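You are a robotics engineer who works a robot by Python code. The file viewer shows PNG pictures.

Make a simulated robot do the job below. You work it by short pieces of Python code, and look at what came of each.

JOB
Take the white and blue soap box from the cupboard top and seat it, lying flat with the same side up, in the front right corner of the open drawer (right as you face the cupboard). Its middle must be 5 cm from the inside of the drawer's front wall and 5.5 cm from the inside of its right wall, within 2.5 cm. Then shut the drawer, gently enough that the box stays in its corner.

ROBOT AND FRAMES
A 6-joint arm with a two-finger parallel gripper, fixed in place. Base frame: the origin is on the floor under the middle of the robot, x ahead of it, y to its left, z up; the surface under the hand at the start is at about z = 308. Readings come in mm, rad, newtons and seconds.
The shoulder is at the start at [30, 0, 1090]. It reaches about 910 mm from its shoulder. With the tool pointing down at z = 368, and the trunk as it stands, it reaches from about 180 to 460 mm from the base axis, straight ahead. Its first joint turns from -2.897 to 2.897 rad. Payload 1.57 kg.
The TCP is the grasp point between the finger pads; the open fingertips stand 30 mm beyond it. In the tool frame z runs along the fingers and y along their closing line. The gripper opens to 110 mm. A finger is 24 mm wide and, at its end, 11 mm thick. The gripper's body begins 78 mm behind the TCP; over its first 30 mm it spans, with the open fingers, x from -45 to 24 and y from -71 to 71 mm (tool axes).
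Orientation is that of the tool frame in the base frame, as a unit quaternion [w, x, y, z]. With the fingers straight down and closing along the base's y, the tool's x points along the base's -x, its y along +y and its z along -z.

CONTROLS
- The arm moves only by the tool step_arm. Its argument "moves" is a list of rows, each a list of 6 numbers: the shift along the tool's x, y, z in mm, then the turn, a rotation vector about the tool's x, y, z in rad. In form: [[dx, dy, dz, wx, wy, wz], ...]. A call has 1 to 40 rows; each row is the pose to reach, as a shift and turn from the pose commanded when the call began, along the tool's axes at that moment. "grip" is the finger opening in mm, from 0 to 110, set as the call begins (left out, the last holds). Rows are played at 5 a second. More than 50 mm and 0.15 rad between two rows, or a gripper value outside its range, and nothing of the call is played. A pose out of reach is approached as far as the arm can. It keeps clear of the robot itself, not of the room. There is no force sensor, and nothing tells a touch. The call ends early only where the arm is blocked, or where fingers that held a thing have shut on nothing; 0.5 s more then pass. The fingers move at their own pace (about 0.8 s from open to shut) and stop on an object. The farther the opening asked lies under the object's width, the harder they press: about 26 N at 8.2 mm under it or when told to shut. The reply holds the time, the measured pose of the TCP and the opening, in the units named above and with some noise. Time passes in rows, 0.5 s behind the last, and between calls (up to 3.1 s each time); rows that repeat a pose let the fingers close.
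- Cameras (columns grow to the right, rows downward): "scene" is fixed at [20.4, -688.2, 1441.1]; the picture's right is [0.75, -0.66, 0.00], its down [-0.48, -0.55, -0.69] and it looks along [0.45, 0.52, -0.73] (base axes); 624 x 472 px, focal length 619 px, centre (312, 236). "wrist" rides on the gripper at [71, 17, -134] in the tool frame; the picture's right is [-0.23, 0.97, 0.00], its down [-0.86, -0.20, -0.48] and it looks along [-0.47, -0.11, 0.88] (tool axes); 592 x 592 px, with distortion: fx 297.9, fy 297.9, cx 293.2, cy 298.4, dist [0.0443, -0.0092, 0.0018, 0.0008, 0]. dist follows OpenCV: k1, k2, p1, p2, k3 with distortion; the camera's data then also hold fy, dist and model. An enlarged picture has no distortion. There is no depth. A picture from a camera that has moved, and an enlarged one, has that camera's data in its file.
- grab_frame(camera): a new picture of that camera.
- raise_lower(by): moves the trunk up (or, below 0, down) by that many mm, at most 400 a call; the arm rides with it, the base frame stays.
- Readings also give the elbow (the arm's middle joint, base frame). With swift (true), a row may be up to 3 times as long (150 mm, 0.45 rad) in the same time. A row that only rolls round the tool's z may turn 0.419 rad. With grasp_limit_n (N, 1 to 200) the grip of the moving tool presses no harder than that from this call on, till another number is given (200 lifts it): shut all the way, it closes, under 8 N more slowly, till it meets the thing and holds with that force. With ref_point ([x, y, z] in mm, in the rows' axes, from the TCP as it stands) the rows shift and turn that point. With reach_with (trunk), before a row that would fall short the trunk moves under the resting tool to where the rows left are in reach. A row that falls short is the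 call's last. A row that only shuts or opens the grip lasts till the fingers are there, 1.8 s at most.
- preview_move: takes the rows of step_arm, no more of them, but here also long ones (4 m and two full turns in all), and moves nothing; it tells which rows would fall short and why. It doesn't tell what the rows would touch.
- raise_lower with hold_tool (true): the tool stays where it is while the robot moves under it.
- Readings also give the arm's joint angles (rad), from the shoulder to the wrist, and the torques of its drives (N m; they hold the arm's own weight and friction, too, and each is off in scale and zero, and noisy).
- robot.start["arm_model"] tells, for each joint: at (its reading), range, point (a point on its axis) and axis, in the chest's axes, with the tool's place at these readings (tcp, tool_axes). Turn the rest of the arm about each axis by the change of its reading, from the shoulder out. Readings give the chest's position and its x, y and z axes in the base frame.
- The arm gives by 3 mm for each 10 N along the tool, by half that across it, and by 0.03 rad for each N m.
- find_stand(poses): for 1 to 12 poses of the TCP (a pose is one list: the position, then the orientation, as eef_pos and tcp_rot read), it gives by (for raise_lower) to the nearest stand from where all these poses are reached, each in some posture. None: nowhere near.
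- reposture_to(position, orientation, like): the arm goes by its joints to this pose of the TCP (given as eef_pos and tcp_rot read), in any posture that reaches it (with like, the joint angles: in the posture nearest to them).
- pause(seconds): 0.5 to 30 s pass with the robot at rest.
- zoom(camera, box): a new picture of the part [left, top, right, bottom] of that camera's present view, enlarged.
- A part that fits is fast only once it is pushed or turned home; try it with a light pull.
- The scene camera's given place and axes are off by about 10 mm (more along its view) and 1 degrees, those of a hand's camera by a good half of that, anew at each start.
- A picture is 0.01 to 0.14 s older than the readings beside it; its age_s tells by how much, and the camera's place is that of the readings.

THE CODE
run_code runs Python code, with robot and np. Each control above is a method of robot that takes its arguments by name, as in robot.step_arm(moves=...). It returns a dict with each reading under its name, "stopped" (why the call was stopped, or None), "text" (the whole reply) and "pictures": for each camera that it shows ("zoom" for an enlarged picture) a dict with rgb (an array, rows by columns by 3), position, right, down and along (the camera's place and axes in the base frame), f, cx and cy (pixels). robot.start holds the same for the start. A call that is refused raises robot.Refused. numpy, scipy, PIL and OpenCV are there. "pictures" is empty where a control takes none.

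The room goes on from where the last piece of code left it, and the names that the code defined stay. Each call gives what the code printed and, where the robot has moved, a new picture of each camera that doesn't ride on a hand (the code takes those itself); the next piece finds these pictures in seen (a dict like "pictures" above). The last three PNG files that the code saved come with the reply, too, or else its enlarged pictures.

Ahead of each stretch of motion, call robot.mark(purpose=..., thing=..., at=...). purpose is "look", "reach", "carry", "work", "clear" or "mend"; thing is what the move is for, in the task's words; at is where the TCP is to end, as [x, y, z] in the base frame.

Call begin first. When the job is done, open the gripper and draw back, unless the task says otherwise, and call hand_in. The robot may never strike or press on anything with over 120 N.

Request:
begin()

```text
The code runs in /workdir/runs/start0.
clock: 0.0
eef_pos: [314.7, -320.4, 1155.2]
tcp_rot: [0.0, -0.001, 1.0, 0.0]
finger_gap: 109.7
joint angles: [0.843, 0.216, 0.0, 1.529, -0.506, 1.674, -1.351]
joint torques: [0.4, -13.06, 0.42, -7.53, -0.03, -0.09, -0.01]
elbow: [104.0, -83.3, 1417.3]
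trunk travel left (down, up): [-84.0, 506.0]
chest position: [0.3, 0.1, 1090.3]
chest axes: [[1.0, 0.0, 0.0], [0.0, 1.0, 0.0], [0.0, 0.0, 1.0]]
at 0 s; pictures: scene
```

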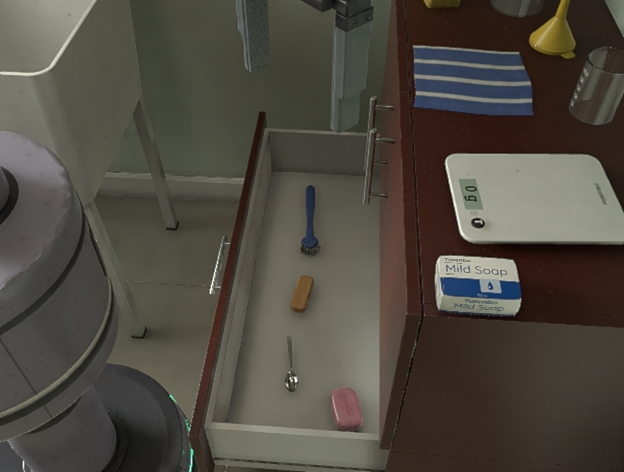

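```python
import pprint
from PIL import Image
s=robot.start
for k,v in s.items():
    if k!='pictures': print(k, v)
for k,v in s['pictures'].items():
    print(k,{a:b for a,b in v.items() if a!='rgb'})
w=robot.grab_frame(camera='wrist')
print(w['text'])
W0=w['pictures']['wrist']
print({a:b for a,b in W0.items() if a!='rgb'})
Image.fromarray(W0['rgb']).resize((1184,1184),Image.LANCZOS).save('w0.png')
S0=s['pictures']['scene']
Image.fromarray(S0['rgb']).resize((1248,944),Image.LANCZOS).save('s0.png')
```

```text
stopped None
text clock: 0.0
eef_pos: [314.7, -320.4, 1155.2]
tcp_rot: [0.0, -0.001, 1.0, 0.0]
finger_gap: 109.7
joint angles: [0.843, 0.216, 0.0, 1.529, -0.506, 1.674, -1.351]
joint torques: [0.4, -13.06, 0.42, -7.53, -0.03, -0.09, -0.01]
elbow: [104.0, -83.3, 1417.3]
trunk travel left (down, up): [-84.0, 506.0]
chest position: [0.3, 0.1, 1090.3]
chest axes: [[1.0, 0.0, 0.0], [0.0, 1.0, 0.0], [0.0, 0.0, 1.0]]
clock 0.0
eef_pos [314.7, -320.4, 1155.2]
tcp_rot [0.0, -0.001, 1.0, 0.0]
finger_gap 109.7
joint angles [0.843, 0.216, 0.0, 1.529, -0.506, 1.674, -1.351]
joint torques [0.4, -13.06, 0.42, -7.53, -0.03, -0.09, -0.01]
elbow [104.0, -83.3, 1417.3]
trunk travel left (down, up) [-84.0, 506.0]
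chest position [0.3, 0.1, 1090.3]
chest axes [[1.0, 0.0, 0.0], [0.0, 1.0, 0.0], [0.0, 0.0, 1.0]]
arm_model {'at': [0.84352, 0.21572, 0.0, 1.52856, -0.50667, 1.67447, -1.35019], 'range': [[-2.86234, 2.86234], [-1.46608, 2.05949], [0.0, 0.0], [0.03491, 2.56563], [-2.86234, 2.86234], [-2.86234, 2.86234], [-3.00197, 3.00197]], 'point': [[30.0, 0.0, -161.9], [30.0, 0.0, 0.0], [44.7, -16.5, 100.6], [102.6, -81.5, 327.4], [173.1, -160.8, 345.9], [314.2, -319.4, 308.7], [314.2, -319.4, 238.7]], 'axis': [[0.0, 0.0, -1.0], [0.747, 0.6648, 0.0], [0.0, 0.0, 0.0], [0.747, 0.6648, 0.0], [0.6548, -0.7358, -0.1727], [0.8449, 0.1895, -0.5002], [-0.0001, 0.0001, -1.0]], 'slides': [False, False, False, False, False, False, False], 'tcp': [314.2, -319.3, 65.7], 'tool_axes': [[-1.0, 0.0, 0.0001], [0.0, 1.0, 0.0001], [-0.0001, 0.0001, -1.0]]}
scene {'position': array([  20.4, -688.2, 1441.1]), 'right': array([ 0.754 , -0.6569,  0.    ]), 'down': array([-0.4782, -0.5489, -0.6856]), 'along': array([ 0.4504,  0.517 , -0.7279]), 'f': 618.6, 'cx': 312.0, 'cy': 236.0, 'age_s': 0.04}
wrist {'position': array([ 242.7, -301.7, 1288.5]), 'right': array([ 0.2265,  0.974 , -0.0011]), 'down': array([ 0.8555, -0.1985,  0.4782]), 'along': array([ 0.4656, -0.1093, -0.8782]), 'f': 297.9, 'cx': 293.2, 'cy': 298.4, 'fy': 297.9, 'dist': array([ 0.0443, -0.0092,  0.0018,  0.0008,  0.    ]), 'model': 'radial', 'age_s': 0.021}
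taken
{'position': array([ 242.7, -301.7, 1288.5]), 'right': array([ 0.2265,  0.974 , -0.0011]), 'down': array([ 0.8555, -0.1985,  0.4782]), 'along': array([ 0.4656, -0.1093, -0.8782]), 'f': 297.9, 'cx': 293.2, 'cy': 298.4, 'fy': 297.9, 'dist': array([ 0.0443, -0.0092,  0.0018,  0.0008,  0.    ]), 'model': 'radial', 'age_s': 0.021}
at 0 s; pictures: w0.png, s0.png
```

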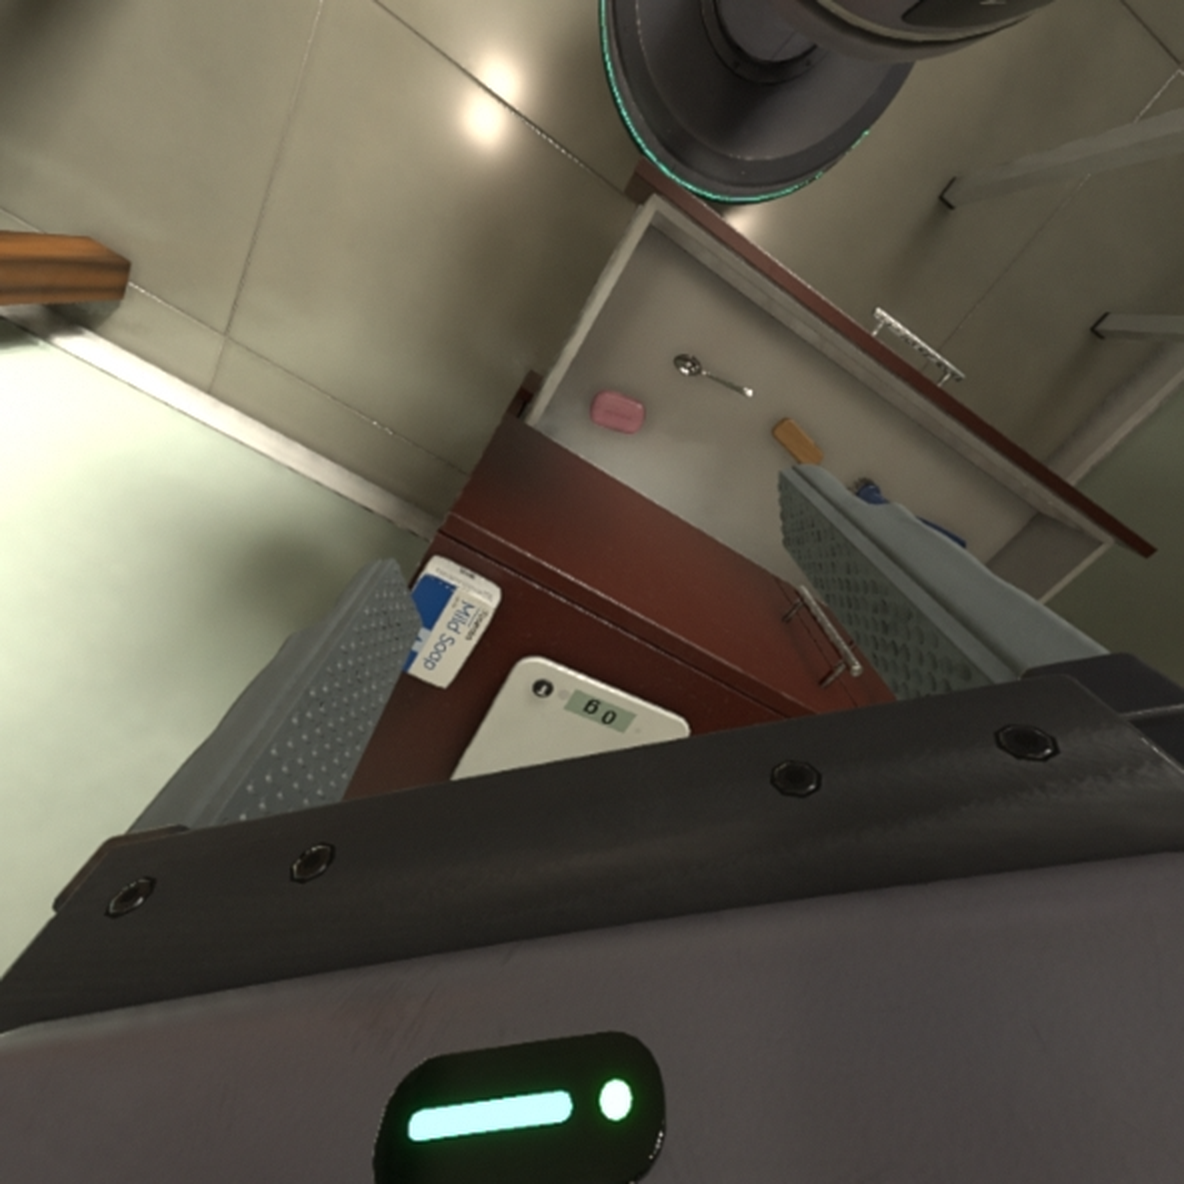

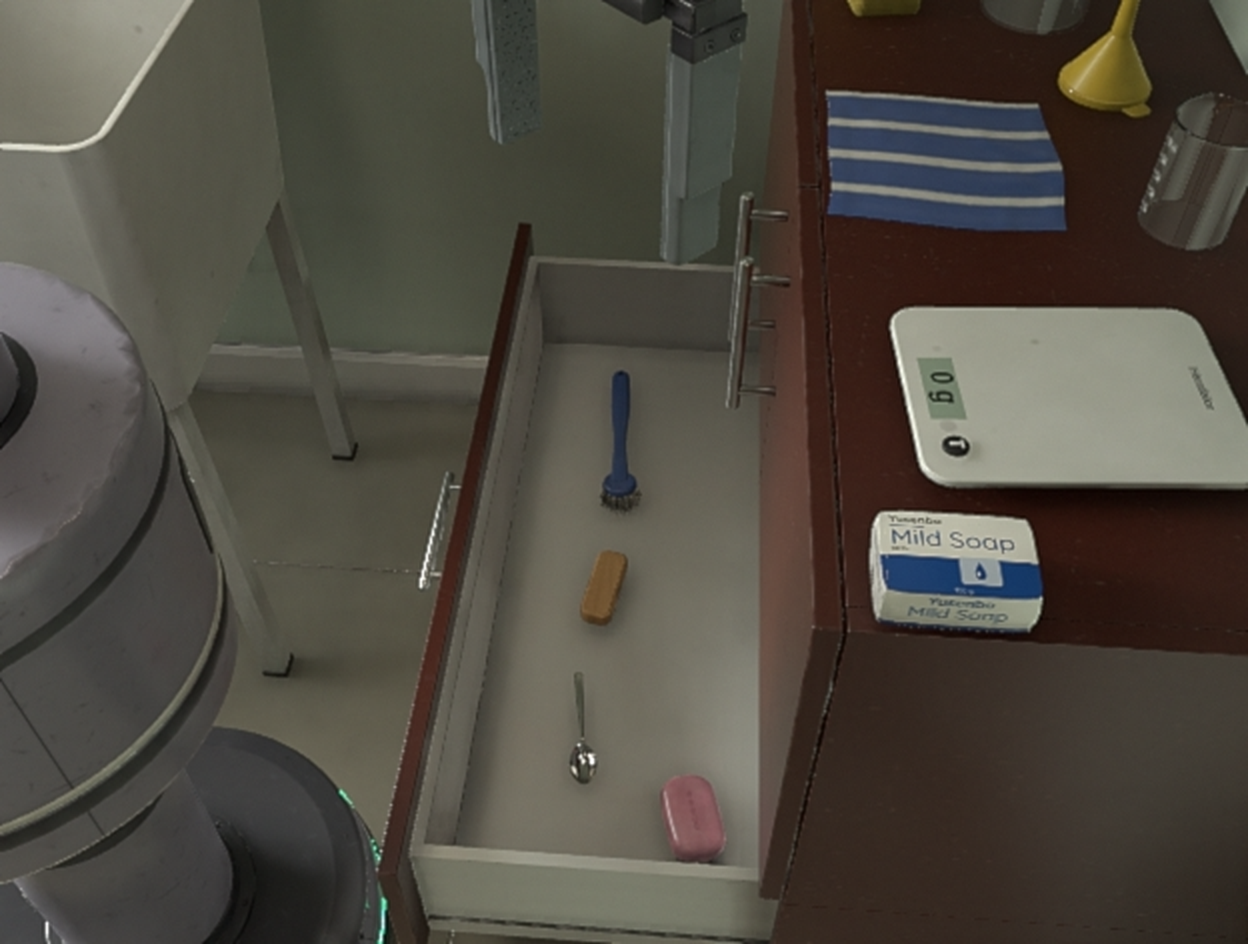

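```python
def zoom(cam,box,name=None):
    r=robot.zoom(camera=cam,box=box)
    p=r['pictures']['zoom']
    if name: Image.fromarray(p['rgb']).save(name)
    return p
Zs_box=zoom('scene',[410,230,550,336],'a.png')
Zw_box=zoom('wrist',[180,250,290,360],'b.png')
print(Zs_box['rgb'].shape,{a:b for a,b in Zs_box.items() if a!='rgb'})
print(Zw_box['rgb'].shape,{a:b for a,b in Zw_box.items() if a!='rgb'})
```

```text
(472, 624, 3) {'position': array([  20.4, -688.2, 1441.1]), 'right': array([ 0.754 , -0.6569,  0.    ]), 'down': array([-0.4782, -0.5489, -0.6856]), 'along': array([ 0.4504,  0.517 , -0.7279]), 'f': 2754.5, 'cx': -436.1, 'cy': 26.7, 'age_s': 0.04}
(592, 592, 3) {'position': array([ 242.7, -301.7, 1288.5]), 'right': array([ 0.2265,  0.974 , -0.0011]), 'down': array([ 0.8555, -0.1985,  0.4782]), 'along': array([ 0.4656, -0.1093, -0.8782]), 'f': 1605.4, 'cx': 608.1, 'cy': 260.8, 'age_s': 0.021}
at 0 s; pictures: a.png, b.png
```

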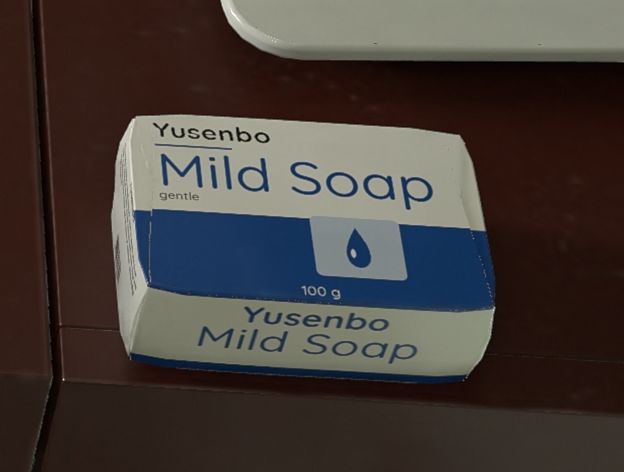

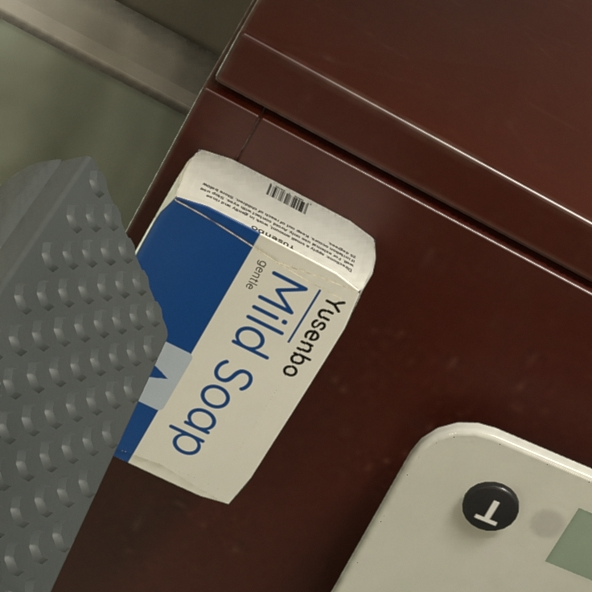

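```python
Zs_dr=zoom('scene',[170,300,400,472],'a.png')
Zw_dr=zoom('wrist',[240,70,400,230],'b.png')
Zw_dl=zoom('wrist',[410,140,590,320],'c.png')
```

```text
at 0 s; pictures: a.png, b.png, c.png
```

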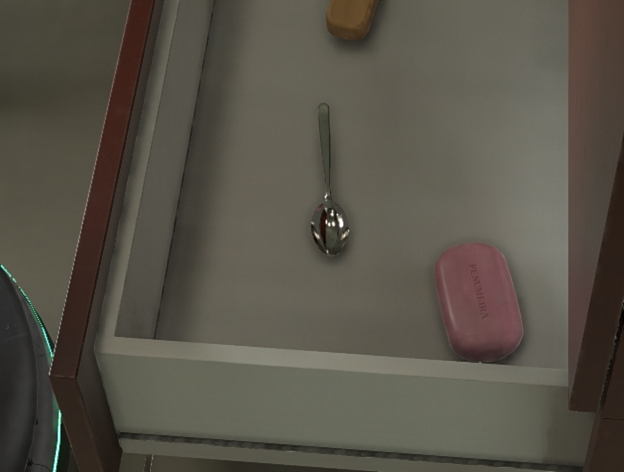

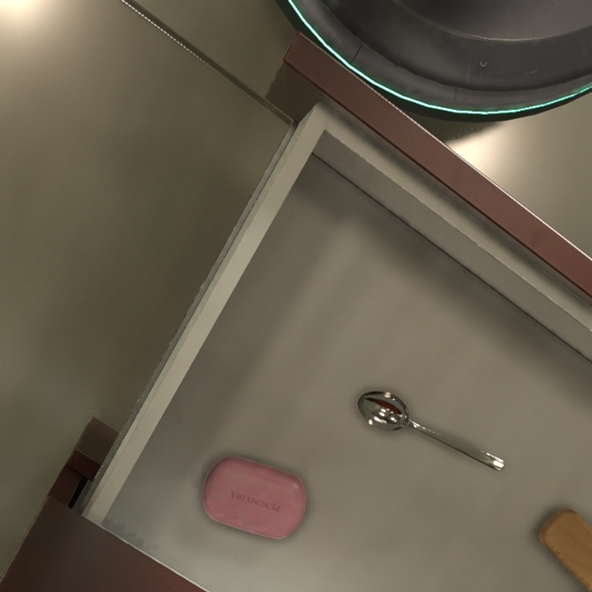

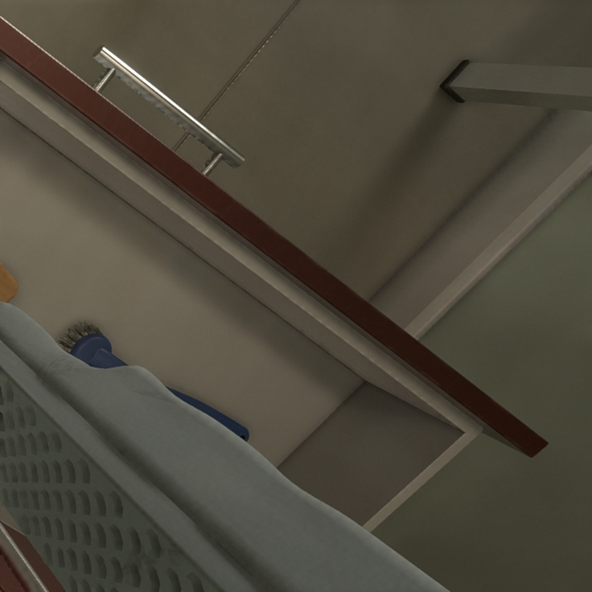

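```python
import cv2
np.set_printoptions(precision=1,suppress=True)
def ray(p,u,v):
    if 'dist' in p and p.get('dist') is not None:
        K=np.array([[p['f'],0,p['cx']],[0,p.get('fy',p['f']),p['cy']],[0,0,1]])
        x,y=cv2.undistortPoints(np.array([[[u,v]]],float),K,np.array(p['dist'],float))[0,0]
    else:
        x=(u-p['cx'])/p['f'];y=(v-p['cy'])/p['f']
    d=np.array(p['along'])+x*np.array(p['right'])+y*np.array(p['down'])
    return np.array(p['position'],float),d/np.linalg.norm(d)
def tri(*obs):
    A=np.zeros((3,3));b=np.zeros(3);R=[ray(*o) for o in obs]
    for o,d in R:
        M=np.eye(3)-np.outer(d,d);A+=M;b+=M@o
    X=np.linalg.solve(A,b)
    return X,[round(float(np.linalg.norm(np.cross(X-o,d))),1) for o,d in R]
def onz(p,u,v,z):
    o,d=ray(p,u,v);return o+d*(z-o[2])/d[2]
def proj(p,X):
    X=np.array(X,float)-p['position']
    c=np.array([X@p['right'],X@p['down'],X@p['along']])
    if 'dist' in p and p.get('dist') is not None:
        K=np.array([[p['f'],0,p['cx']],[0,p.get('fy',p['f']),p['cy']],[0,0,1]])
        return cv2.projectPoints(c[None],np.zeros(3),np.zeros(3),K,np.array(p['dist'],float))[0][0,0]
    return np.array([p['cx']+p['f']*c[0]/c[2],p['cy']+p['f']*c[1]/c[2]])
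pairs={
'box top TL':((Zs_box,135,117),(Zw_box,360,291)),
'box top TR':((Zs_box,461,135),(Zw_box,229,503)),
'box top BL':((Zs_box,149,288),(Zw_box,176,198)),
'line L':((Zs_box,155,145),(Zw_box,319,290)),
'line R':((Zs_box,232,149),(Zw_box,290,340)),
'drop sq TL':((Zs_box,310,216),(Zw_box,192,352)),
'box bot BL':((Zs_box,130,360),(Zw_box,200,151)),
'cup corner':((Zs_box,62,380),(Zw_box,205,87)),
'cup seam':((Zs_box,60,326),(Zw_box,262,118)),
'dr inner top FR':((Zs_dr,115,337),(Zw_dr,326,131)),
'front top outer R':((Zs_dr,50,375),(Zw_dr,299,33)),
'front top inner R':((Zs_dr,75,377),(Zw_dr,284,60)),
'spoon end':((Zs_dr,323,104),(Zw_dr,503,466)),
'spoon tip':((Zs_dr,332,257),(Zw_dr,359,401)),
'pink c':((Zs_dr,479,292),(Zw_dr,255,501)),
}
for k,v in pairs.items(): print(k,*tri(*v))
Zs_dl=zoom('scene',[190,100,420,274],'a.png')
Zs_h=zoom('scene',[160,220,290,318],'b.png')
```

```text
box top TL [ 449.1 -422.9  892.7] [2.7, 2.7]
box top TR [ 510.3 -483.8  892.8] [1.5, 1.5]
box top BL [ 408.5 -463.1  893.2] [2.1, 2.1]
line L [ 445.  -433.5  894.1] [2.3, 2.3]
line R [ 459.6 -447.3  893.1] [2.5, 2.5]
drop sq TL [ 456.1 -475.6  894.5] [2.3, 2.3]
box bot BL [ 408.  -463.   863.4] [2.2, 2.2]
cup corner [ 390.1 -455.3  862.5] [2.6, 2.6]
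cup seam [ 403.4 -442.9  861.5] [2.6, 2.6]
dr inner top FR [ 208.1 -214.3  477.9] [3.7, 3.7]
front top outer R [ 159.4 -224.9  510.6] [3.7, 3.7]
front top inner R [ 169.8 -235.5  510.4] [3.6, 3.6]
spoon end [ 461.8 -101.2  356.1] [4.9, 4.9]
spoon tip [ 385.6 -205.9  353.8] [3.2, 3.2]
pink c [ 439.3 -301.5  370.8] [3.5, 3.5]
at 0 s; pictures: a.png, b.png
```

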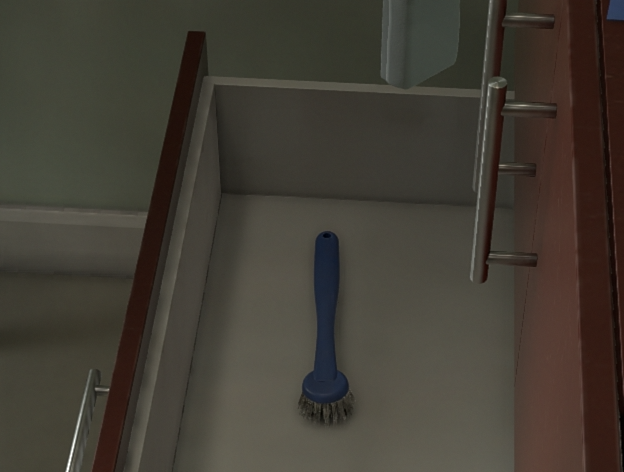

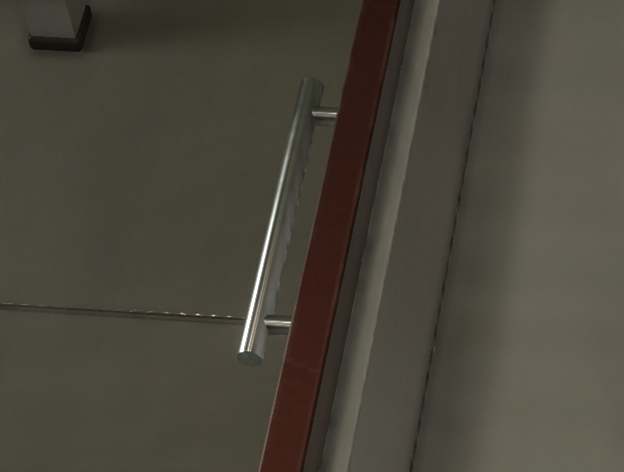

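```python
pairs.update({
'front top outer L':((Zs_dl,188,31),(Zw_dl,548,444)),
'front top inner L':((Zs_dl,205,32),(Zw_dl,532,457)),
'dr inner top FL':((Zs_dl,215,84),(Zw_dl,465,432)),
'dr floor FL':((Zs_dl,221,193),(Zw_dl,364,380)),
'handle R':((Zs_h,250,358),(Zw_dl,99,53)),
'handle L':((Zs_h,313,84),(Zw_dl,240,163)),
})
for k,v in pairs.items(): print(k,*tri(*v))
Zs_fl=zoom('scene',[90,200,275,340],'a.png')
Zw_fl=zoom('wrist',[452,70,592,210],'b.png')
Zs_fi=zoom('scene',[215,0,400,140],'c.png')
```

```text
box top TL [ 449.1 -422.9  892.7] [2.7, 2.7]
box top TR [ 510.3 -483.8  892.8] [1.5, 1.5]
box top BL [ 408.5 -463.1  893.2] [2.1, 2.1]
line L [ 445.  -433.5  894.1] [2.3, 2.3]
line R [ 459.6 -447.3  893.1] [2.5, 2.5]
drop sq TL [ 456.1 -475.6  894.5] [2.3, 2.3]
box bot BL [ 408.  -463.   863.4] [2.2, 2.2]
cup corner [ 390.1 -455.3  862.5] [2.6, 2.6]
cup seam [ 403.4 -442.9  861.5] [2.6, 2.6]
dr inner top FR [ 208.1 -214.3  477.9] [3.7, 3.7]
front top outer R [ 159.4 -224.9  510.6] [3.7, 3.7]
front top inner R [ 169.8 -235.5  510.4] [3.6, 3.6]
spoon end [ 461.8 -101.2  356.1] [4.9, 4.9]
spoon tip [ 385.6 -205.9  353.8] [3.2, 3.2]
pink c [ 439.3 -301.5  370.8] [3.5, 3.5]
front top outer L [744.2 351.1 546.4] [8.1, 8.1]
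front top inner L [756.9 343.6 542.9] [8.7, 8.7]
dr inner top FL [739.7 310.  512.5] [8.8, 8.8]
dr floor FL [737.3 305.8 388. ] [7.5, 7.5]
handle R [379.3  44.7 427.8] [4.3, 4.3]
handle L [488.1 151.  438.3] [5.7, 5.7]
at 0 s; pictures: a.png, b.png, c.png
```

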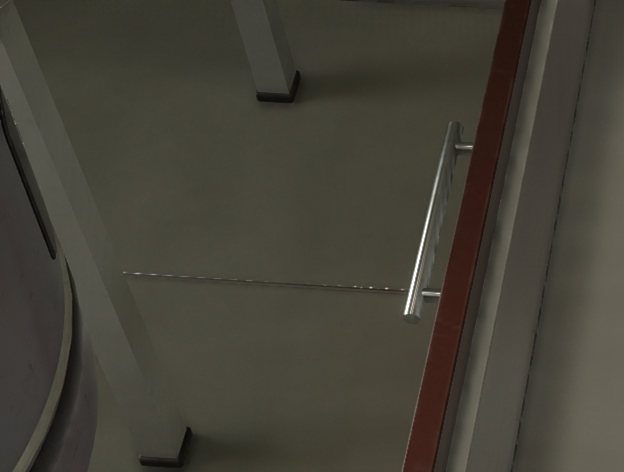

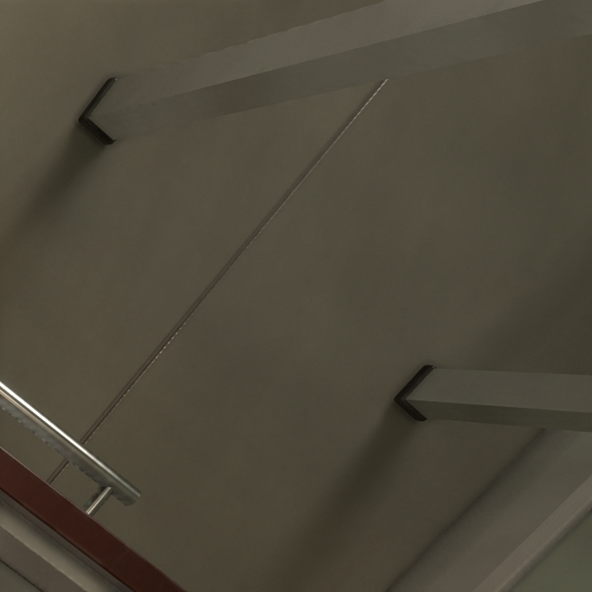

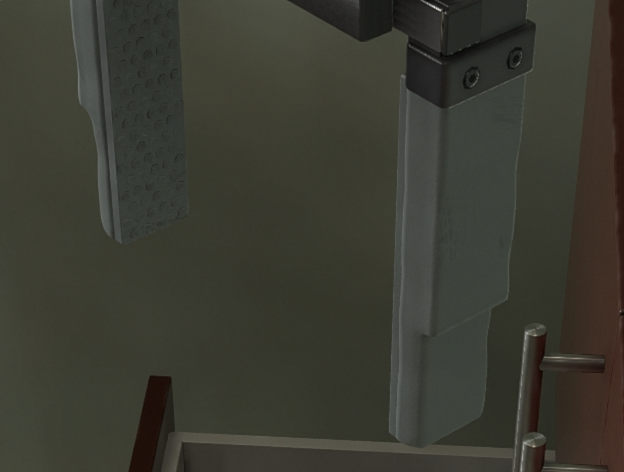

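```python
from scipy.spatial.transform import Rotation as Ro
from scipy.optimize import least_squares
def Rq(q): return Ro.from_quat([q[1],q[2],q[3],q[0]])
def qof(R):
    q=R.as_quat();return [float(q[3]),float(q[0]),float(q[1]),float(q[2])]
pairs.update({
'foot1':((Zs_fl,180,466),(Zw_fl,79,120)),
'foot2':((Zs_fl,293,102),(Zw_fl,394,400)),
'foot2b':((Zs_fl,257,100),(Zw_fl,427,365)),
})
for k in ['foot1','foot2','foot2b']: print(k,*tri(*pairs[k]), onz(*pairs[k][0],0), onz(*pairs[k][1],0))
for dx in(-12,12): print(proj(Zs_fi,[314.7+dx,-320.4+55,1125.2]), proj(W0,[314.7+dx,-320.4+55,1125.2])*2,proj(W0,[314.7+dx,-320.4-55,1125.2])*2)
def isscene(p): return np.linalg.norm(np.array(p['position'])-S0['position'])<1
def corr(p,c):
    c=c[:6] if isscene(p) else c[6:12]
    M=np.array([p['right'],p['down'],p['along']]).T
    U,_,Vt=np.linalg.svd(M);M=U@Vt
    q=dict(p);q['position']=p['position']+M@c[:3]
    M2=M@Ro.from_rotvec(np.radians(c[3:])).as_matrix()
    q['right'],q['down'],q['along']=M2.T
    return q
def BA(pairs,extra,verbose=True):
    names=list(pairs)
    X0=np.array([tri(*pairs[k])[0] for k in names])
    sig=np.array([7,7,12,.6,.6,.6,4,4,6,.35,.35,.35])
    def f(x):
        c=x[:12];P=dict(zip(names,x[12:].reshape(-1,3)))
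        r=list(c/sig);cache={}
        for k in names:
            for p,u,v in pairs[k]:
                if id(p) not in cache: cache[id(p)]=corr(p,c)
                s=np.hypot(1.5,p['f']*0.0008)
                r+=list((proj(cache[id(p)],P[k])-[u,v])/s)
        r+=extra(P,c)
        return np.array(r)
    sol=least_squares(f,np.r_[np.zeros(12),X0.ravel()],x_scale='jac')
    c=sol.x[:12];P=dict(zip(names,sol.x[12:].reshape(-1,3)))
    if verbose:
        cov=np.linalg.inv(sol.jac.T@sol.jac);sd=np.sqrt(np.diag(cov))
        print('cost',sol.cost,np.round(c,2).tolist())
        for i,k in enumerate(names): print(k,P[k],sd[12+3*i:15+3*i])
    return c,P
def extra(P,c):
    r=[P[k][2]/2 for k in['foot1','foot2','foot2b']]
    for a,b in[('front top outer L','front top outer R'),('front top inner L','front top inner R'),('dr inner top FL','dr inner top FR'),('front top outer L','front top inner L')]:
        r.append((P[a][2]-P[b][2])/0.5)
    r+=list((P['dr inner top FL'][:2]-P['dr floor FL'][:2])/0.5)
    q=corr(Zs_fi,c)
    r+=list((proj(q,[314.5,-320+55,1125.5])-[155.5,231.5])/8)
    return r
C,P=BA(pairs,extra)
```

```text
foot1 [280.4 268.6 113.9] [2.2, 2.2] [304.5 349.    0. ] [282.2 325.6   0. ]
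foot2 [536.  505.1 151.1] [4.4, 4.4] [599.9 641.2   0. ] [571.2 615.8   0. ]
foot2b [513.9 526.2 152.2] [4.0, 4.0] [575.3 666.1   0. ] [546.9 640.4   0. ]
[ 92.1 250.5] [762.2 475.4] [393.  556.5]
[160.8 219.7] [769.3 551.9] [421.5 623.2]
cost 4.684430951952317 [-4.78, -3.76, -8.0, -0.58, -0.16, -0.49, -0.52, 0.51, 3.06, 0.05, 0.29, 0.23]
box top TL [ 448.3 -420.5  889.2] [3.6 3.7 4.6]
box top TR [ 509.9 -481.5  889.6] [4.  3.9 4.7]
box top BL [ 408.5 -461.   888.5] [3.4 3.8 4.5]
line L [ 444.4 -431.2  890.5] [3.6 3.7 4.6]
line R [ 459.1 -444.9  889.5] [3.7 3.8 4.6]
drop sq TL [ 455.9 -473.4  890.6] [3.7 3.8 4.6]
box bot BL [ 408.3 -461.1  857.6] [3.5 3.8 4.7]
cup corner [ 390.3 -453.3  856.4] [3.4 3.8 4.7]
cup seam [ 403.5 -440.8  855.6] [3.5 3.8 4.7]
dr inner top FR [ 205.7 -204.   440.5] [4.6 5.5 7. ]
front top outer R [ 155.  -215.   474.2] [4.6 5.3 6.4]
front top inner R [ 166.  -226.2  474.2] [4.6 5.2 6.4]
spoon end [471.3 -83.6 307.7] [ 5.7  6.9 10. ]
spoon tip [ 391.2 -194.3  308.8] [5.3 6.2 9.4]
pink c [ 445.9 -294.8  332.5] [5.3 5.8 9.3]
front top outer L [788.9 423.5 474.2] [ 8.5 11.1  6.4]
front top inner L [799.8 411.9 474.2] [ 8.6 11.   6.4]
dr inner top FL [782.  375.7 440.5] [ 8.4 10.7  7. ]
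dr floor FL [782.  375.7 300. ] [ 8.4 10.7  8.4]
handle R [386.9  74.7 372.1] [5.4 7.6 8.8]
handle L [505.1 193.9 373.6] [6.3 9.2 9.7]
foot1 [285.2 334.2   0.1] [7.  8.2 2. ]
foot2 [575.6 625.5  -0. ] [ 8.  10.1  2. ]
foot2b [551.2 650.2  -0. ] [ 8.  10.2  2. ]
at 0 s; pictures: none, as the robot has not moved
```

```python
def extra2(P,c): return extra(P,c)+[(P['dr floor FL'][2]-308)/4]
C,P=BA(pairs,extra2,False)
d=P['front top outer L']-P['front top outer R'];print('len',np.linalg.norm(d),'ang',np.degrees(np.arctan2(d[1],d[0])))
a=np.arctan2(d[1],d[0]);V=np.array([np.cos(a),np.sin(a),0]);U=np.array([V[1],-V[0],0]);Z=np.array([0,0,1.])
F=np.array([U,V,Z])
uv=lambda X:F@np.array(X,float)
xy=lambda X:F.T@np.array(X,float)
for k in P: print(k,uv(P[k]))
zs=corr(Zs_box,C);zw=corr(Zw_box,C)
zt=P['line R'][2]
for px in[(135,117),(461,135),(495,307),(149,288)]: print('top',uv(onz(zs,*px,zt)))
for px in[(300,60),(600,62)]: print('scale edge',uv(onz(zs,*px,zt-25)),uv(onz(zs,*px,zt-32)))
for px in[(400,470),(335,588)]: print('scale edge w',uv(onz(zw,*px,zt-15)))
# hand body corners in tool frame
R0=Rq(s['tcp_rot']);p0=np.array(s['eef_pos'])
for px in[(103,840),(1072,675)]:
    print('body',R0.inv().apply(onz(W0,px[0]/2,px[1]/2,p0[2]+78)-p0))
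def ori(t,yaw=0):
    # t>0: fingers point toward the cupboard
    t=np.radians(t);z=-Z*np.cos(t)+U*np.sin(t);y=V;x=np.cross(y,z)
    return Ro.from_rotvec(Z*np.radians(yaw))*Ro.from_matrix(np.array([x,y,z]).T)
cmd=[np.array([314.4,-319.8,1155.6]),Ro.from_matrix(np.diag([-1.,1,-1]))]
def rows_of(poses):
    return [list(map(float,np.r_[cmd[1].inv().apply(p-cmd[0]),(cmd[1].inv()*R).as_rotvec()])) for p,R in poses]
test=[(xy([690,-9,960]),ori(-18)),(xy([663,-9,895]),ori(-18)),(xy([655,-9,960]),ori(-18)),(xy([440,40,940]),ori(-18)),(xy([370,70,600]),ori(-18)),(xy([352,62,345]),ori(-18)),(xy([360,70,540]),ori(-18)),(xy([220,200,540]),ori(20)),(xy([215,230,465]),ori(30)),(xy([555,230,465]),ori(30))]
print(robot.preview_move(moves=rows_of(test))['text'])
print(robot.find_stand(poses=[list(map(float,p))+qof(R) for p,R in test])['text'])
```

```text
len 895.2686093368785 ang 45.20606578659644
box top TL [613.5  16.5 891.6]
box top TR [699.7  16.6 892. ]
box top BL [613.8 -40.  890.8]
line L [618.2   6.2 892.9]
line R [638.3   6.8 891.9]
drop sq TL [656.  -15.5 892.9]
box bot BL [613.8 -40.2 860.1]
cup corner [595.6 -47.3 858.8]
cup seam [596.2 -29.2 858.1]
dr inner top FR [291.1  -0.9 445.7]
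front top outer R [262.7 -44.  477.9]
front top inner R [278.3 -44.2 477.9]
spoon end [394.  270.6 312.2]
spoon tip [415.1 136.3 313.4]
pink c [524.2 103.6 337.2]
front top outer L [262.7 851.3 477.9]
front top inner L [278.5 850.8 477.9]
dr inner top FL [291.5 811.1 445.7]
dr floor FL [291.6 811.1 306.5]
handle R [223.3 323.4 375.9]
handle L [223.1 490.7 377.2]
foot1 [-32.2 437.8   0.2]
foot2 [-31.4 848.9   0. ]
foot2b [-66.1 849.2  -0. ]
top [613.6  16.3 891.9]
top [699.7  16.7 891.9]
top [699.9 -40.4 891.9]
top [613.3 -41.  891.9]
scale edge [667.3  63.6 866.9] [669.4  70.1 859.9]
scale edge [752.5  69.5 866.9] [755.6  76.  859.9]
scale edge w [672.4  58.9 876.9]
scale edge w [725.1  63.  876.9]
body [ 21.9 -58.1 -78. ]
body [ 20.9  61.9 -78. ]
would fall short: row 1, 2, 3, 4, 6, 8, 9, 10 (row 1: the arm is stretched; short by 99.0 mm and 0.279 rad; another posture of the arm reaches the last pose; with reach_with the robot looks for a place from which the rows are in reach)
by: None
at 0 s; pictures: scene
```

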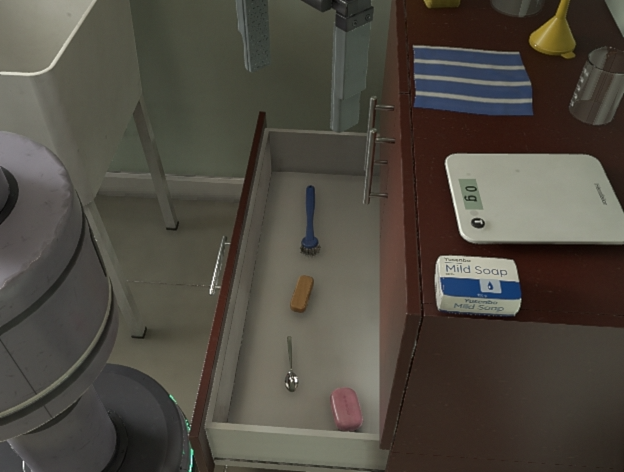

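```python
def oriP(t=10,roll=5):
    # placing: tool x along +V, hand leaning toward +U by roll
    return Ro.from_rotvec(V*np.radians(roll))*ori(t,-90)
print(F@oriP().as_matrix()*100)
test=[(xy([640,-12,990]),ori(10)),(xy([653,-12,897]),ori(10)),(xy([645,-12,950]),ori(10)),(xy([450,30,930]),ori(10,-30)),(xy([385,85,560]),oriP()),(xy([352,60,343]),oriP()),(xy([365,85,540]),oriP()),(xy([220,200,540]),ori(20)),(xy([215,230,465]),ori(25)),(xy([556,230,465]),ori(30))]
print(robot.preview_move(moves=rows_of(test))['text'])
print(robot.find_stand(poses=[list(map(float,p))+qof(R) for p,R in test])['text'])
print(robot.preview_move(moves=rows_of([(p+[0,0,80],R) for p,R in test]))['text'])
AM=s['arm_model']
def fk(q,chest=np.array([0,0,1090.])):
    T=np.eye(4);pts=[]
    for i in range(7):
        ax=np.array(AM['axis'][i]);pt=np.array(AM['point'][i])
        pts.append(T[:3,:3]@pt+T[:3,3]+chest)
        Rm=Ro.from_rotvec(ax*(q[i]-AM['at'][i])).as_matrix()
        A=np.eye(4);A[:3,:3]=Rm;A[:3,3]=pt-Rm@pt;T=T@A
    return T[:3,:3]@np.array(AM['tcp'])+T[:3,3]+chest,Ro.from_matrix(T[:3,:3]@np.array(AM['tool_axes']).T),pts
def ik(p,R,q0,chest):
    f=lambda q:np.r_[(fk(q,chest)[0]-p)/200,(fk(q,chest)[1].inv()*R).as_rotvec(),1e-3*(q-q0)]
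    r=least_squares(f,q0);return r.x,np.abs(r.fun[:6]).max()
q=np.array(AM['at']);ch=np.array([0,0,1010.])
for p,R in test:
    q,e=ik(p,R,q,ch);pts=fk(q,ch)[2]
    print(np.round(q,2).tolist(),round(e,3),'elbow',uv(pts[3]),'wrist',uv(pts[5]))
```

```text
[[ -1.5  99.6  -8.6]
 [ 98.5   0.  -17.4]
 [-17.3  -8.7 -98.1]]
would fall short: row 6, 8, 9, 10 (row 6: joint 2 at its end (1 is at the shoulder); short by 5.0 mm and 0.0 rad; another posture of the arm reaches the last pose; with reach_with the robot looks for a place from which the rows are in reach)
by: None
would fall short: row 8, 9, 10 (row 8: joint 6 at its end (1 is at the shoulder); short by 153.0 mm and 1.309 rad; another posture of the arm reaches the last pose; with reach_with the robot looks for a place from which the rows are in reach)
[0.84, 0.74, -0.0, 0.97, -0.42, 1.49, -0.49] 0.0 elbow [ 279.5    6.3 1238.5] wrist [ 597.8  -12.1 1229.3]
[0.84, 0.84, -0.0, 1.08, -0.33, 1.23, -0.4] 0.0 elbow [ 301.3    5.4 1211.2] wrist [ 610.8  -12.1 1136.3]
[0.84, 0.77, -0.0, 1.04, -0.37, 1.36, -0.45] 0.0 elbow [ 286.9    6.  1229.8] wrist [ 602.8  -12.1 1189.3]
[0.71, 0.25, -0.0, 1.98, -0.38, 0.9, 0.46] 0.0 elbow [ 140.8   30.3 1333.6] wrist [ 413.4   51.  1169.3]
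[0.51, 1.17, -0.0, 1.87, -0.64, 0.32, 2.31] 0.0 elbow [ 339.7  109.1 1109.9] wrist [405.8 127.2 798.4]
[0.56, 1.79, -0.0, 1.36, 2.28, -0.22, -0.38] 0.0 elbow [339.5  94.6 898.5] wrist [372.8 102.2 581.4]
[0.5, 1.22, -0.0, 1.9, 2.47, -0.25, -0.5] 0.0 elbow [ 342.6  114.7 1094.2] wrist [385.8 127.2 778.4]
[-0.22, 1.32, -0.0, 2.35, 0.66, -0.9, 0.89] 0.0 elbow [ 206.6  307.9 1060.2] wrist [136.9 199.9 768.3]
[-0.38, 1.55, -0.0, 2.08, 0.83, -0.89, 0.9] 0.0 elbow [158.6 336.5 982.2] wrist [112.3 229.9 685.2]
[0.31, 1.58, -0.0, 1.29, 0.94, -0.35, -0.33] 0.0 elbow [327.3 175.8 970.9] wrist [434.5 229.9 675.4]
at 0 s; pictures: scene
```

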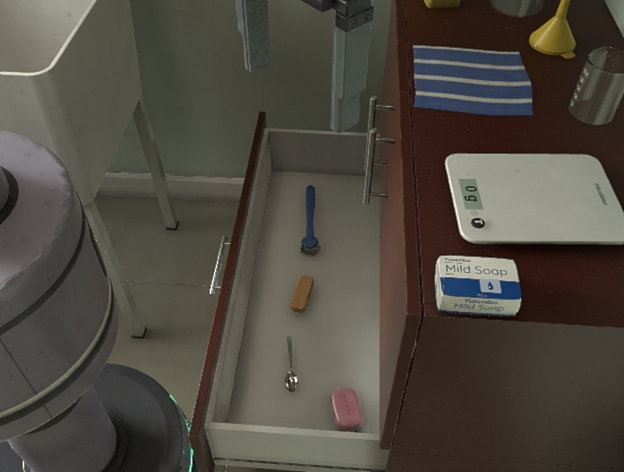

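```python
from scipy.interpolate import PchipInterpolator
from scipy.spatial.transform import Slerp
def path(wps,step=40,rot=0.12,ramp=3):
    # wps: list of (pos,R) after the present command; smooth curve with eased ends
    W=[tuple(cmd)]+list(wps)
    Pp=np.array([uv(w[0]) for w in W])
    Rv=np.array([(W[0][1].inv()*w[1]).as_rotvec() for w in W])
    d=[max(np.linalg.norm(Pp[i+1]-Pp[i])/step,(W[i][1].inv()*W[i+1][1]).magnitude()/rot,1e-3) for i in range(len(W)-1)]
    t=np.r_[0,np.cumsum(d)]
    fp=PchipInterpolator(t,Pp);fr=PchipInterpolator(t,Rv)
    tt=np.linspace(0,t[-1],600);pp=fp(tt);rr=Ro.from_rotvec(fr(tt))
    ds=np.maximum(np.linalg.norm(np.diff(pp,axis=0),axis=1)/step,(rr[:-1].inv()*rr[1:]).magnitude()/rot)
    S=np.r_[0,np.cumsum(ds)]
    n=1
    while True:
        i=np.arange(n);w=np.minimum(1,np.minimum(i+1,n-i)/(ramp+1.))
        if w.sum()>=S[-1]: break
        n+=1
    ts=np.interp(np.cumsum(w)/w.sum()*S[-1],S,tt)
    return [(xy(fp(x)),W[0][1]*Ro.from_rotvec(fr(x))) for x in ts]
def show(r):
    print('stopped',r['stopped'],'| tcp uvz',uv(r['eef_pos']),'cmd',uv(cmd[0]),'roterr deg',np.round(np.degrees(F@(Rq(r['tcp_rot'])*cmd[1].inv()).as_rotvec()),2).tolist(),'gap',r['finger_gap'])
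    print('q',r['joint angles'],'tau',r['joint torques'],'chest',r['chest position'],'t',r['clock'])
def go(poses,**kw):
    global last
    rows=rows_of(poses)
    pv=robot.preview_move(moves=rows)['text']
    if 'fall short: row' in pv:
        print('NOT MOVED',pv);return None
    r=robot.step_arm(moves=rows,**kw)
    cmd[0],cmd[1]=poses[-1];last=r;show(r)
    if r['stopped']: print(r['text'])
    return r
pre=xy([640,-12,975])
robot.mark(purpose='reach',thing='white and blue soap box',at=[float(x) for x in xy([654,-12,897])])
r=robot.raise_lower(by=-80);cmd[0]=cmd[0]+[0,0,-80];show(r)
ps=path([(xy([570,-9,1045]),ori(7,14)),(pre,ori(10))])
print(len(ps))
r=go(ps,grip=85)
print(r['text'])
W1=robot.grab_frame(camera='wrist')['pictures']['wrist']
Image.fromarray(W1['rgb']).resize((1184,1184),Image.LANCZOS).save('w.png')
```

```text
stopped None | tcp uvz [ 448.7   -5.3 1076.8] cmd [ 448.4   -5.4 1075.6] roterr deg [0.0, 0.0, 0.11] gap 109.7
q [0.843, 0.216, 0.0, 1.527, -0.508, 1.676, -1.351] tau [0.84, -12.93, 0.63, -7.14, 0.07, -0.13, 0.0] chest [-0.3, 0.1, 1010.6] t 1.5
11
stopped None | tcp uvz [639.3 -11.7 976.8] cmd [640. -12. 975.] roterr deg [-0.21, -0.02, -0.07] gap 85.1
q [0.836, 0.74, 0.0, 1.019, -0.405, 1.433, -0.464] tau [0.5, -21.38, 0.47, -7.8, 0.02, -0.16, -0.04] chest [-0.2, 0.2, 1010.5] t 4.1
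clock: 4.1
eef_pos: [445.4, -458.7, 976.8]
tcp_rot: [0.08, 0.38, 0.921, -0.035]
finger_gap: 85.1
joint angles: [0.836, 0.74, 0.0, 1.019, -0.405, 1.433, -0.464]
joint torques: [0.5, -21.38, 0.47, -7.8, 0.02, -0.16, -0.04]
elbow: [202.8, -192.5, 1241.3]
joints allow a turn about the tool's z of: [3.491, -2.443]
trunk travel left (down, up): [-4.0, 586.0]
chest position: [-0.2, 0.2, 1010.5]
chest axes: [[1.0, 0.0, -0.0001], [0.0, 1.0, 0.0], [0.0001, 0.0, 1.0]]
at 4 s; pictures: scene, w.png
```

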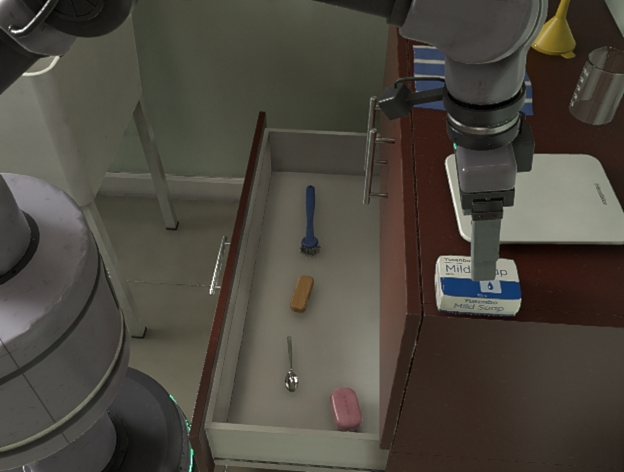

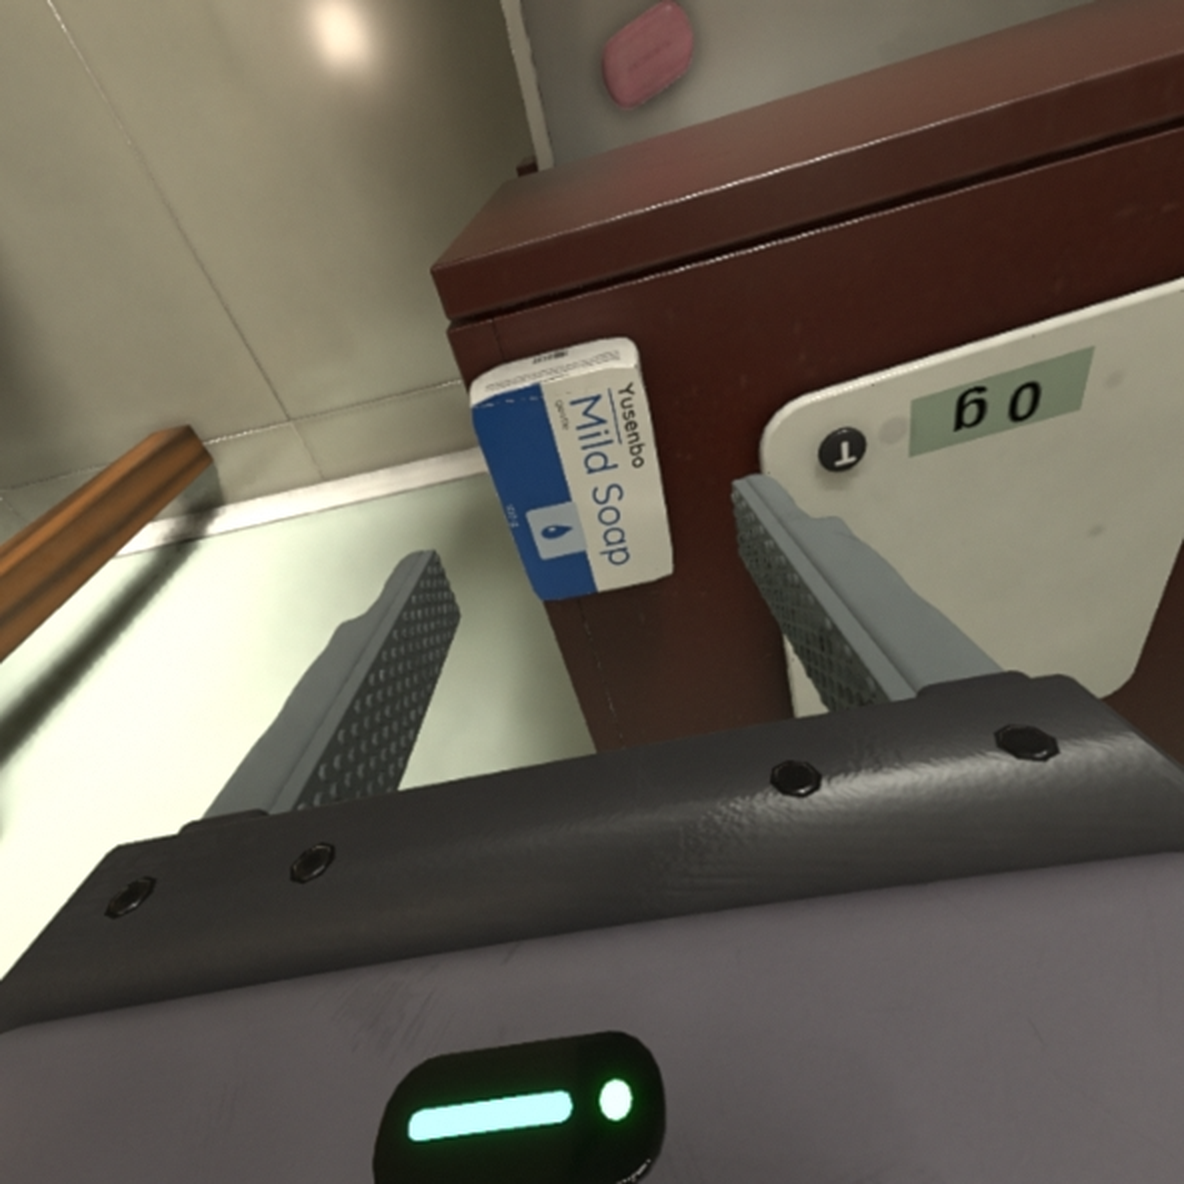

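```python
Z1=zoom('wrist',[190,120,380,310],'a.png')
Z1f=zoom('wrist',[170,150,430,410],'b.png')
Zs_hand=zoom('scene',[360,60,624,330],'c.png')
r1=last
for k in ['line L','line R','drop sq TL','cup corner','cup seam','box top TR','box top TL']: print(k,proj(corr(Z1,C),P[k]))
Rt=Rq(r1['tcp_rot']);pt=np.array(r1['eef_pos'])
for sy in(-1,1):
  for sx in(1,-1):
    X=pt+Rt.apply([12*sx,42.5*sy,30]);print(sx,sy,proj(corr(Z1f,C),X),proj(corr(Zs_hand,C),X))
```

```text
line L [362.9 222. ]
line R [382.7 305.6]
drop sq TL [306.2 396.4]
cup corner [109.1 133.4]
cup seam [183.9 115.4]
box top TR [461.4 509.4]
box top TL [405.7 186.4]
1 -1 [105.8 277.3] [356.5 375.7]
-1 -1 [136.7 356.8] [397.9 373.7]
1 1 [439.2 202.1] [343.5 275. ]
-1 1 [450.5 290.3] [381.4 272.6]
at 4 s; pictures: a.png, b.png, c.png
```

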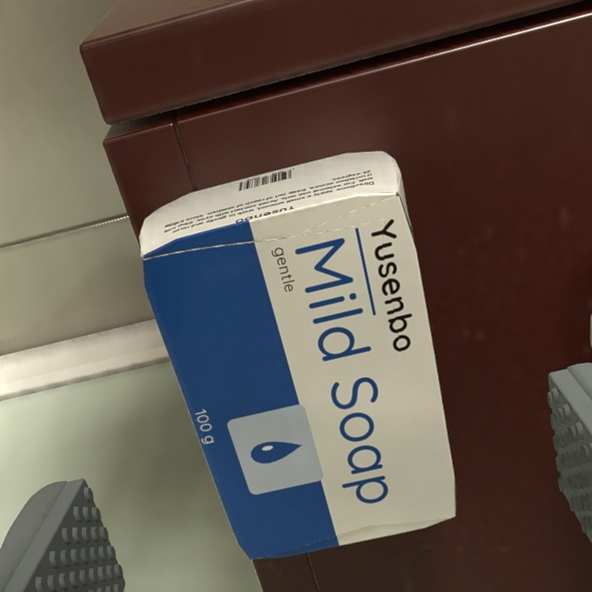

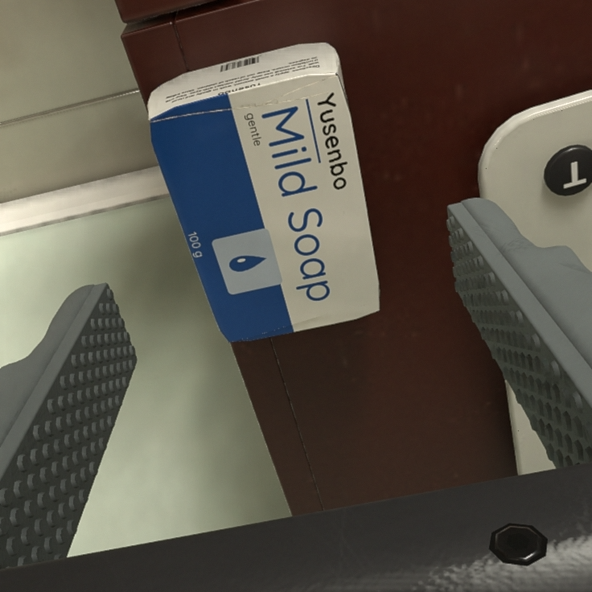

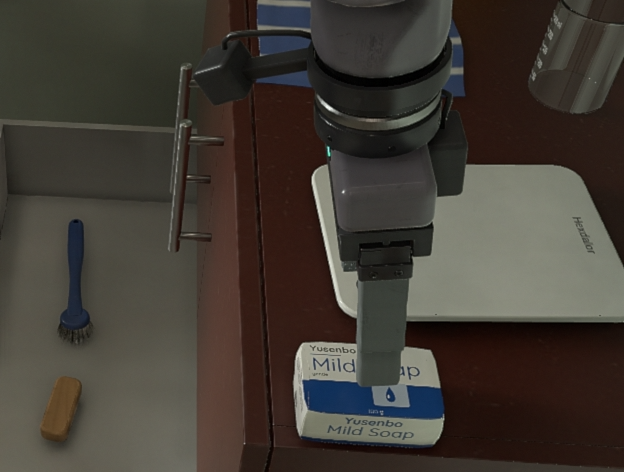

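```python
new={'line L':(357,229),'line R':(374,314),'drop sq TL':(302,404),'cup corner':(105,141),'cup seam':(175,122),'box top TR':(455,517),'box top TL':(399,196)}
for k,v in new.items(): pairs[k]=tuple(pairs[k])+((Z1,)+v,)
pairs['door top outer R']=((Z1,81,46),(Zw_box,243,34))
pairs['box top BR']=((Z1,250,559),(Zs_box,495,307))
def extra3(P,c):
    r=extra2(P,c)
    q=corr(Z1f,c)
    r+=list((proj(q,pt+Rt.apply([0,-42.5,30]))-[121.5,322])/4)
    r+=list((proj(q,pt+Rt.apply([0,42.5,30]))-[451.5,247.5])/4)
    r+=list((proj(corr(Zs_hand,c),pt+Rt.apply([0,-52,29]))-[378,385])/3)
    return r
C,P=BA(pairs,extra3,False);print(np.round(C,2).tolist())
d=P['front top outer L']-P['front top outer R'];print('len',np.linalg.norm(d),'ang',np.degrees(np.arctan2(d[1],d[0])))
for k in P: print(k,uv(P[k]))
zt=P['line R'][2]
for px in[(399,196),(455,517),(250,559),(142,260)]: print(uv(onz(corr(Z1,C),*px,zt)))
```

```text
[-7.99, -5.9, -6.63, -0.78, 0.11, -0.46, -1.22, -0.15, 3.15, 0.02, -0.03, 0.32]
len 890.2040966325088 ang 44.95470924107872
box top TL [614.   13.9 892.5]
box top TR [699.7  13.4 893.5]
box top BL [613.8 -42.5 891.9]
line L [618.4   3.8 893.7]
line R [638.2   3.8 893.4]
drop sq TL [656.3 -17.9 893.8]
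box bot BL [613.9 -42.7 861.2]
cup corner [595.9 -49.5 859.5]
cup seam [595.9 -32.1 859.9]
dr inner top FR [292.9  -3.5 446.3]
front top outer R [264.4 -46.4 479. ]
front top inner R [280.  -46.6 479. ]
spoon end [397.1 266.4 313.4]
spoon tip [417.6 132.3 314.9]
pink c [526.3  99.4 339. ]
front top outer L [268.3 843.8 479. ]
front top inner L [284.1 843.3 479. ]
dr inner top FL [296.9 804.6 446.3]
dr floor FL [297.1 804.6 307. ]
handle R [226.8 319.8 376.4]
handle L [227.4 486.4 377.5]
foot1 [-26.7 433.8   0.2]
foot2 [-23.9 843.1   0. ]
foot2b [-58.5 843.5   0. ]
door top outer R [576.1 -47.4 858.8]
box top BR [699.7 -43.2 893.1]
[613.8  13.9 893.4]
[699.8  13.3 893.4]
[699.4 -43.2 893.4]
[613.6 -42.8 893.4]
at 4 s; pictures: none, as the robot has not moved
```

```python
G=xy([653.3,-14.8,896.5])
robot.mark(purpose='reach',thing='white and blue soap box',at=[float(x) for x in G])
r=go(path([(G,ori(10,-0.3))],step=24,ramp=2))
r=go([tuple(cmd)],grip=0,grasp_limit_n=15)
rG=r
W2=robot.grab_frame(camera='wrist')['pictures']['wrist']
Z2=zoom('wrist',[170,150,430,410],'a.png')
Zs2=zoom('scene',[400,200,570,330],'b.png')
```

```text
stopped None | tcp uvz [652.3 -12.9 898.4] cmd [653.3 -14.8 896.5] roterr deg [-0.17, -0.12, 0.24] gap 85.1
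q [0.84, 0.84, 0.0, 1.082, -0.332, 1.227, -0.398] tau [0.6, -22.48, 0.39, -7.09, 0.03, -0.28, 0.01] chest [-0.4, 0.3, 1010.5] t 5.7
stopped None | tcp uvz [652.3 -12.8 898.4] cmd [653.3 -14.8 896.5] roterr deg [-0.18, -0.01, -0.13] gap 61.4
q [0.84, 0.84, 0.0, 1.082, -0.332, 1.225, -0.391] tau [-0.24, -22.01, 0.55, -7.76, -0.08, -0.11, -0.08] chest [-0.3, 0.2, 1010.5] t 7.5
at 8 s; pictures: scene, a.png, b.png
```

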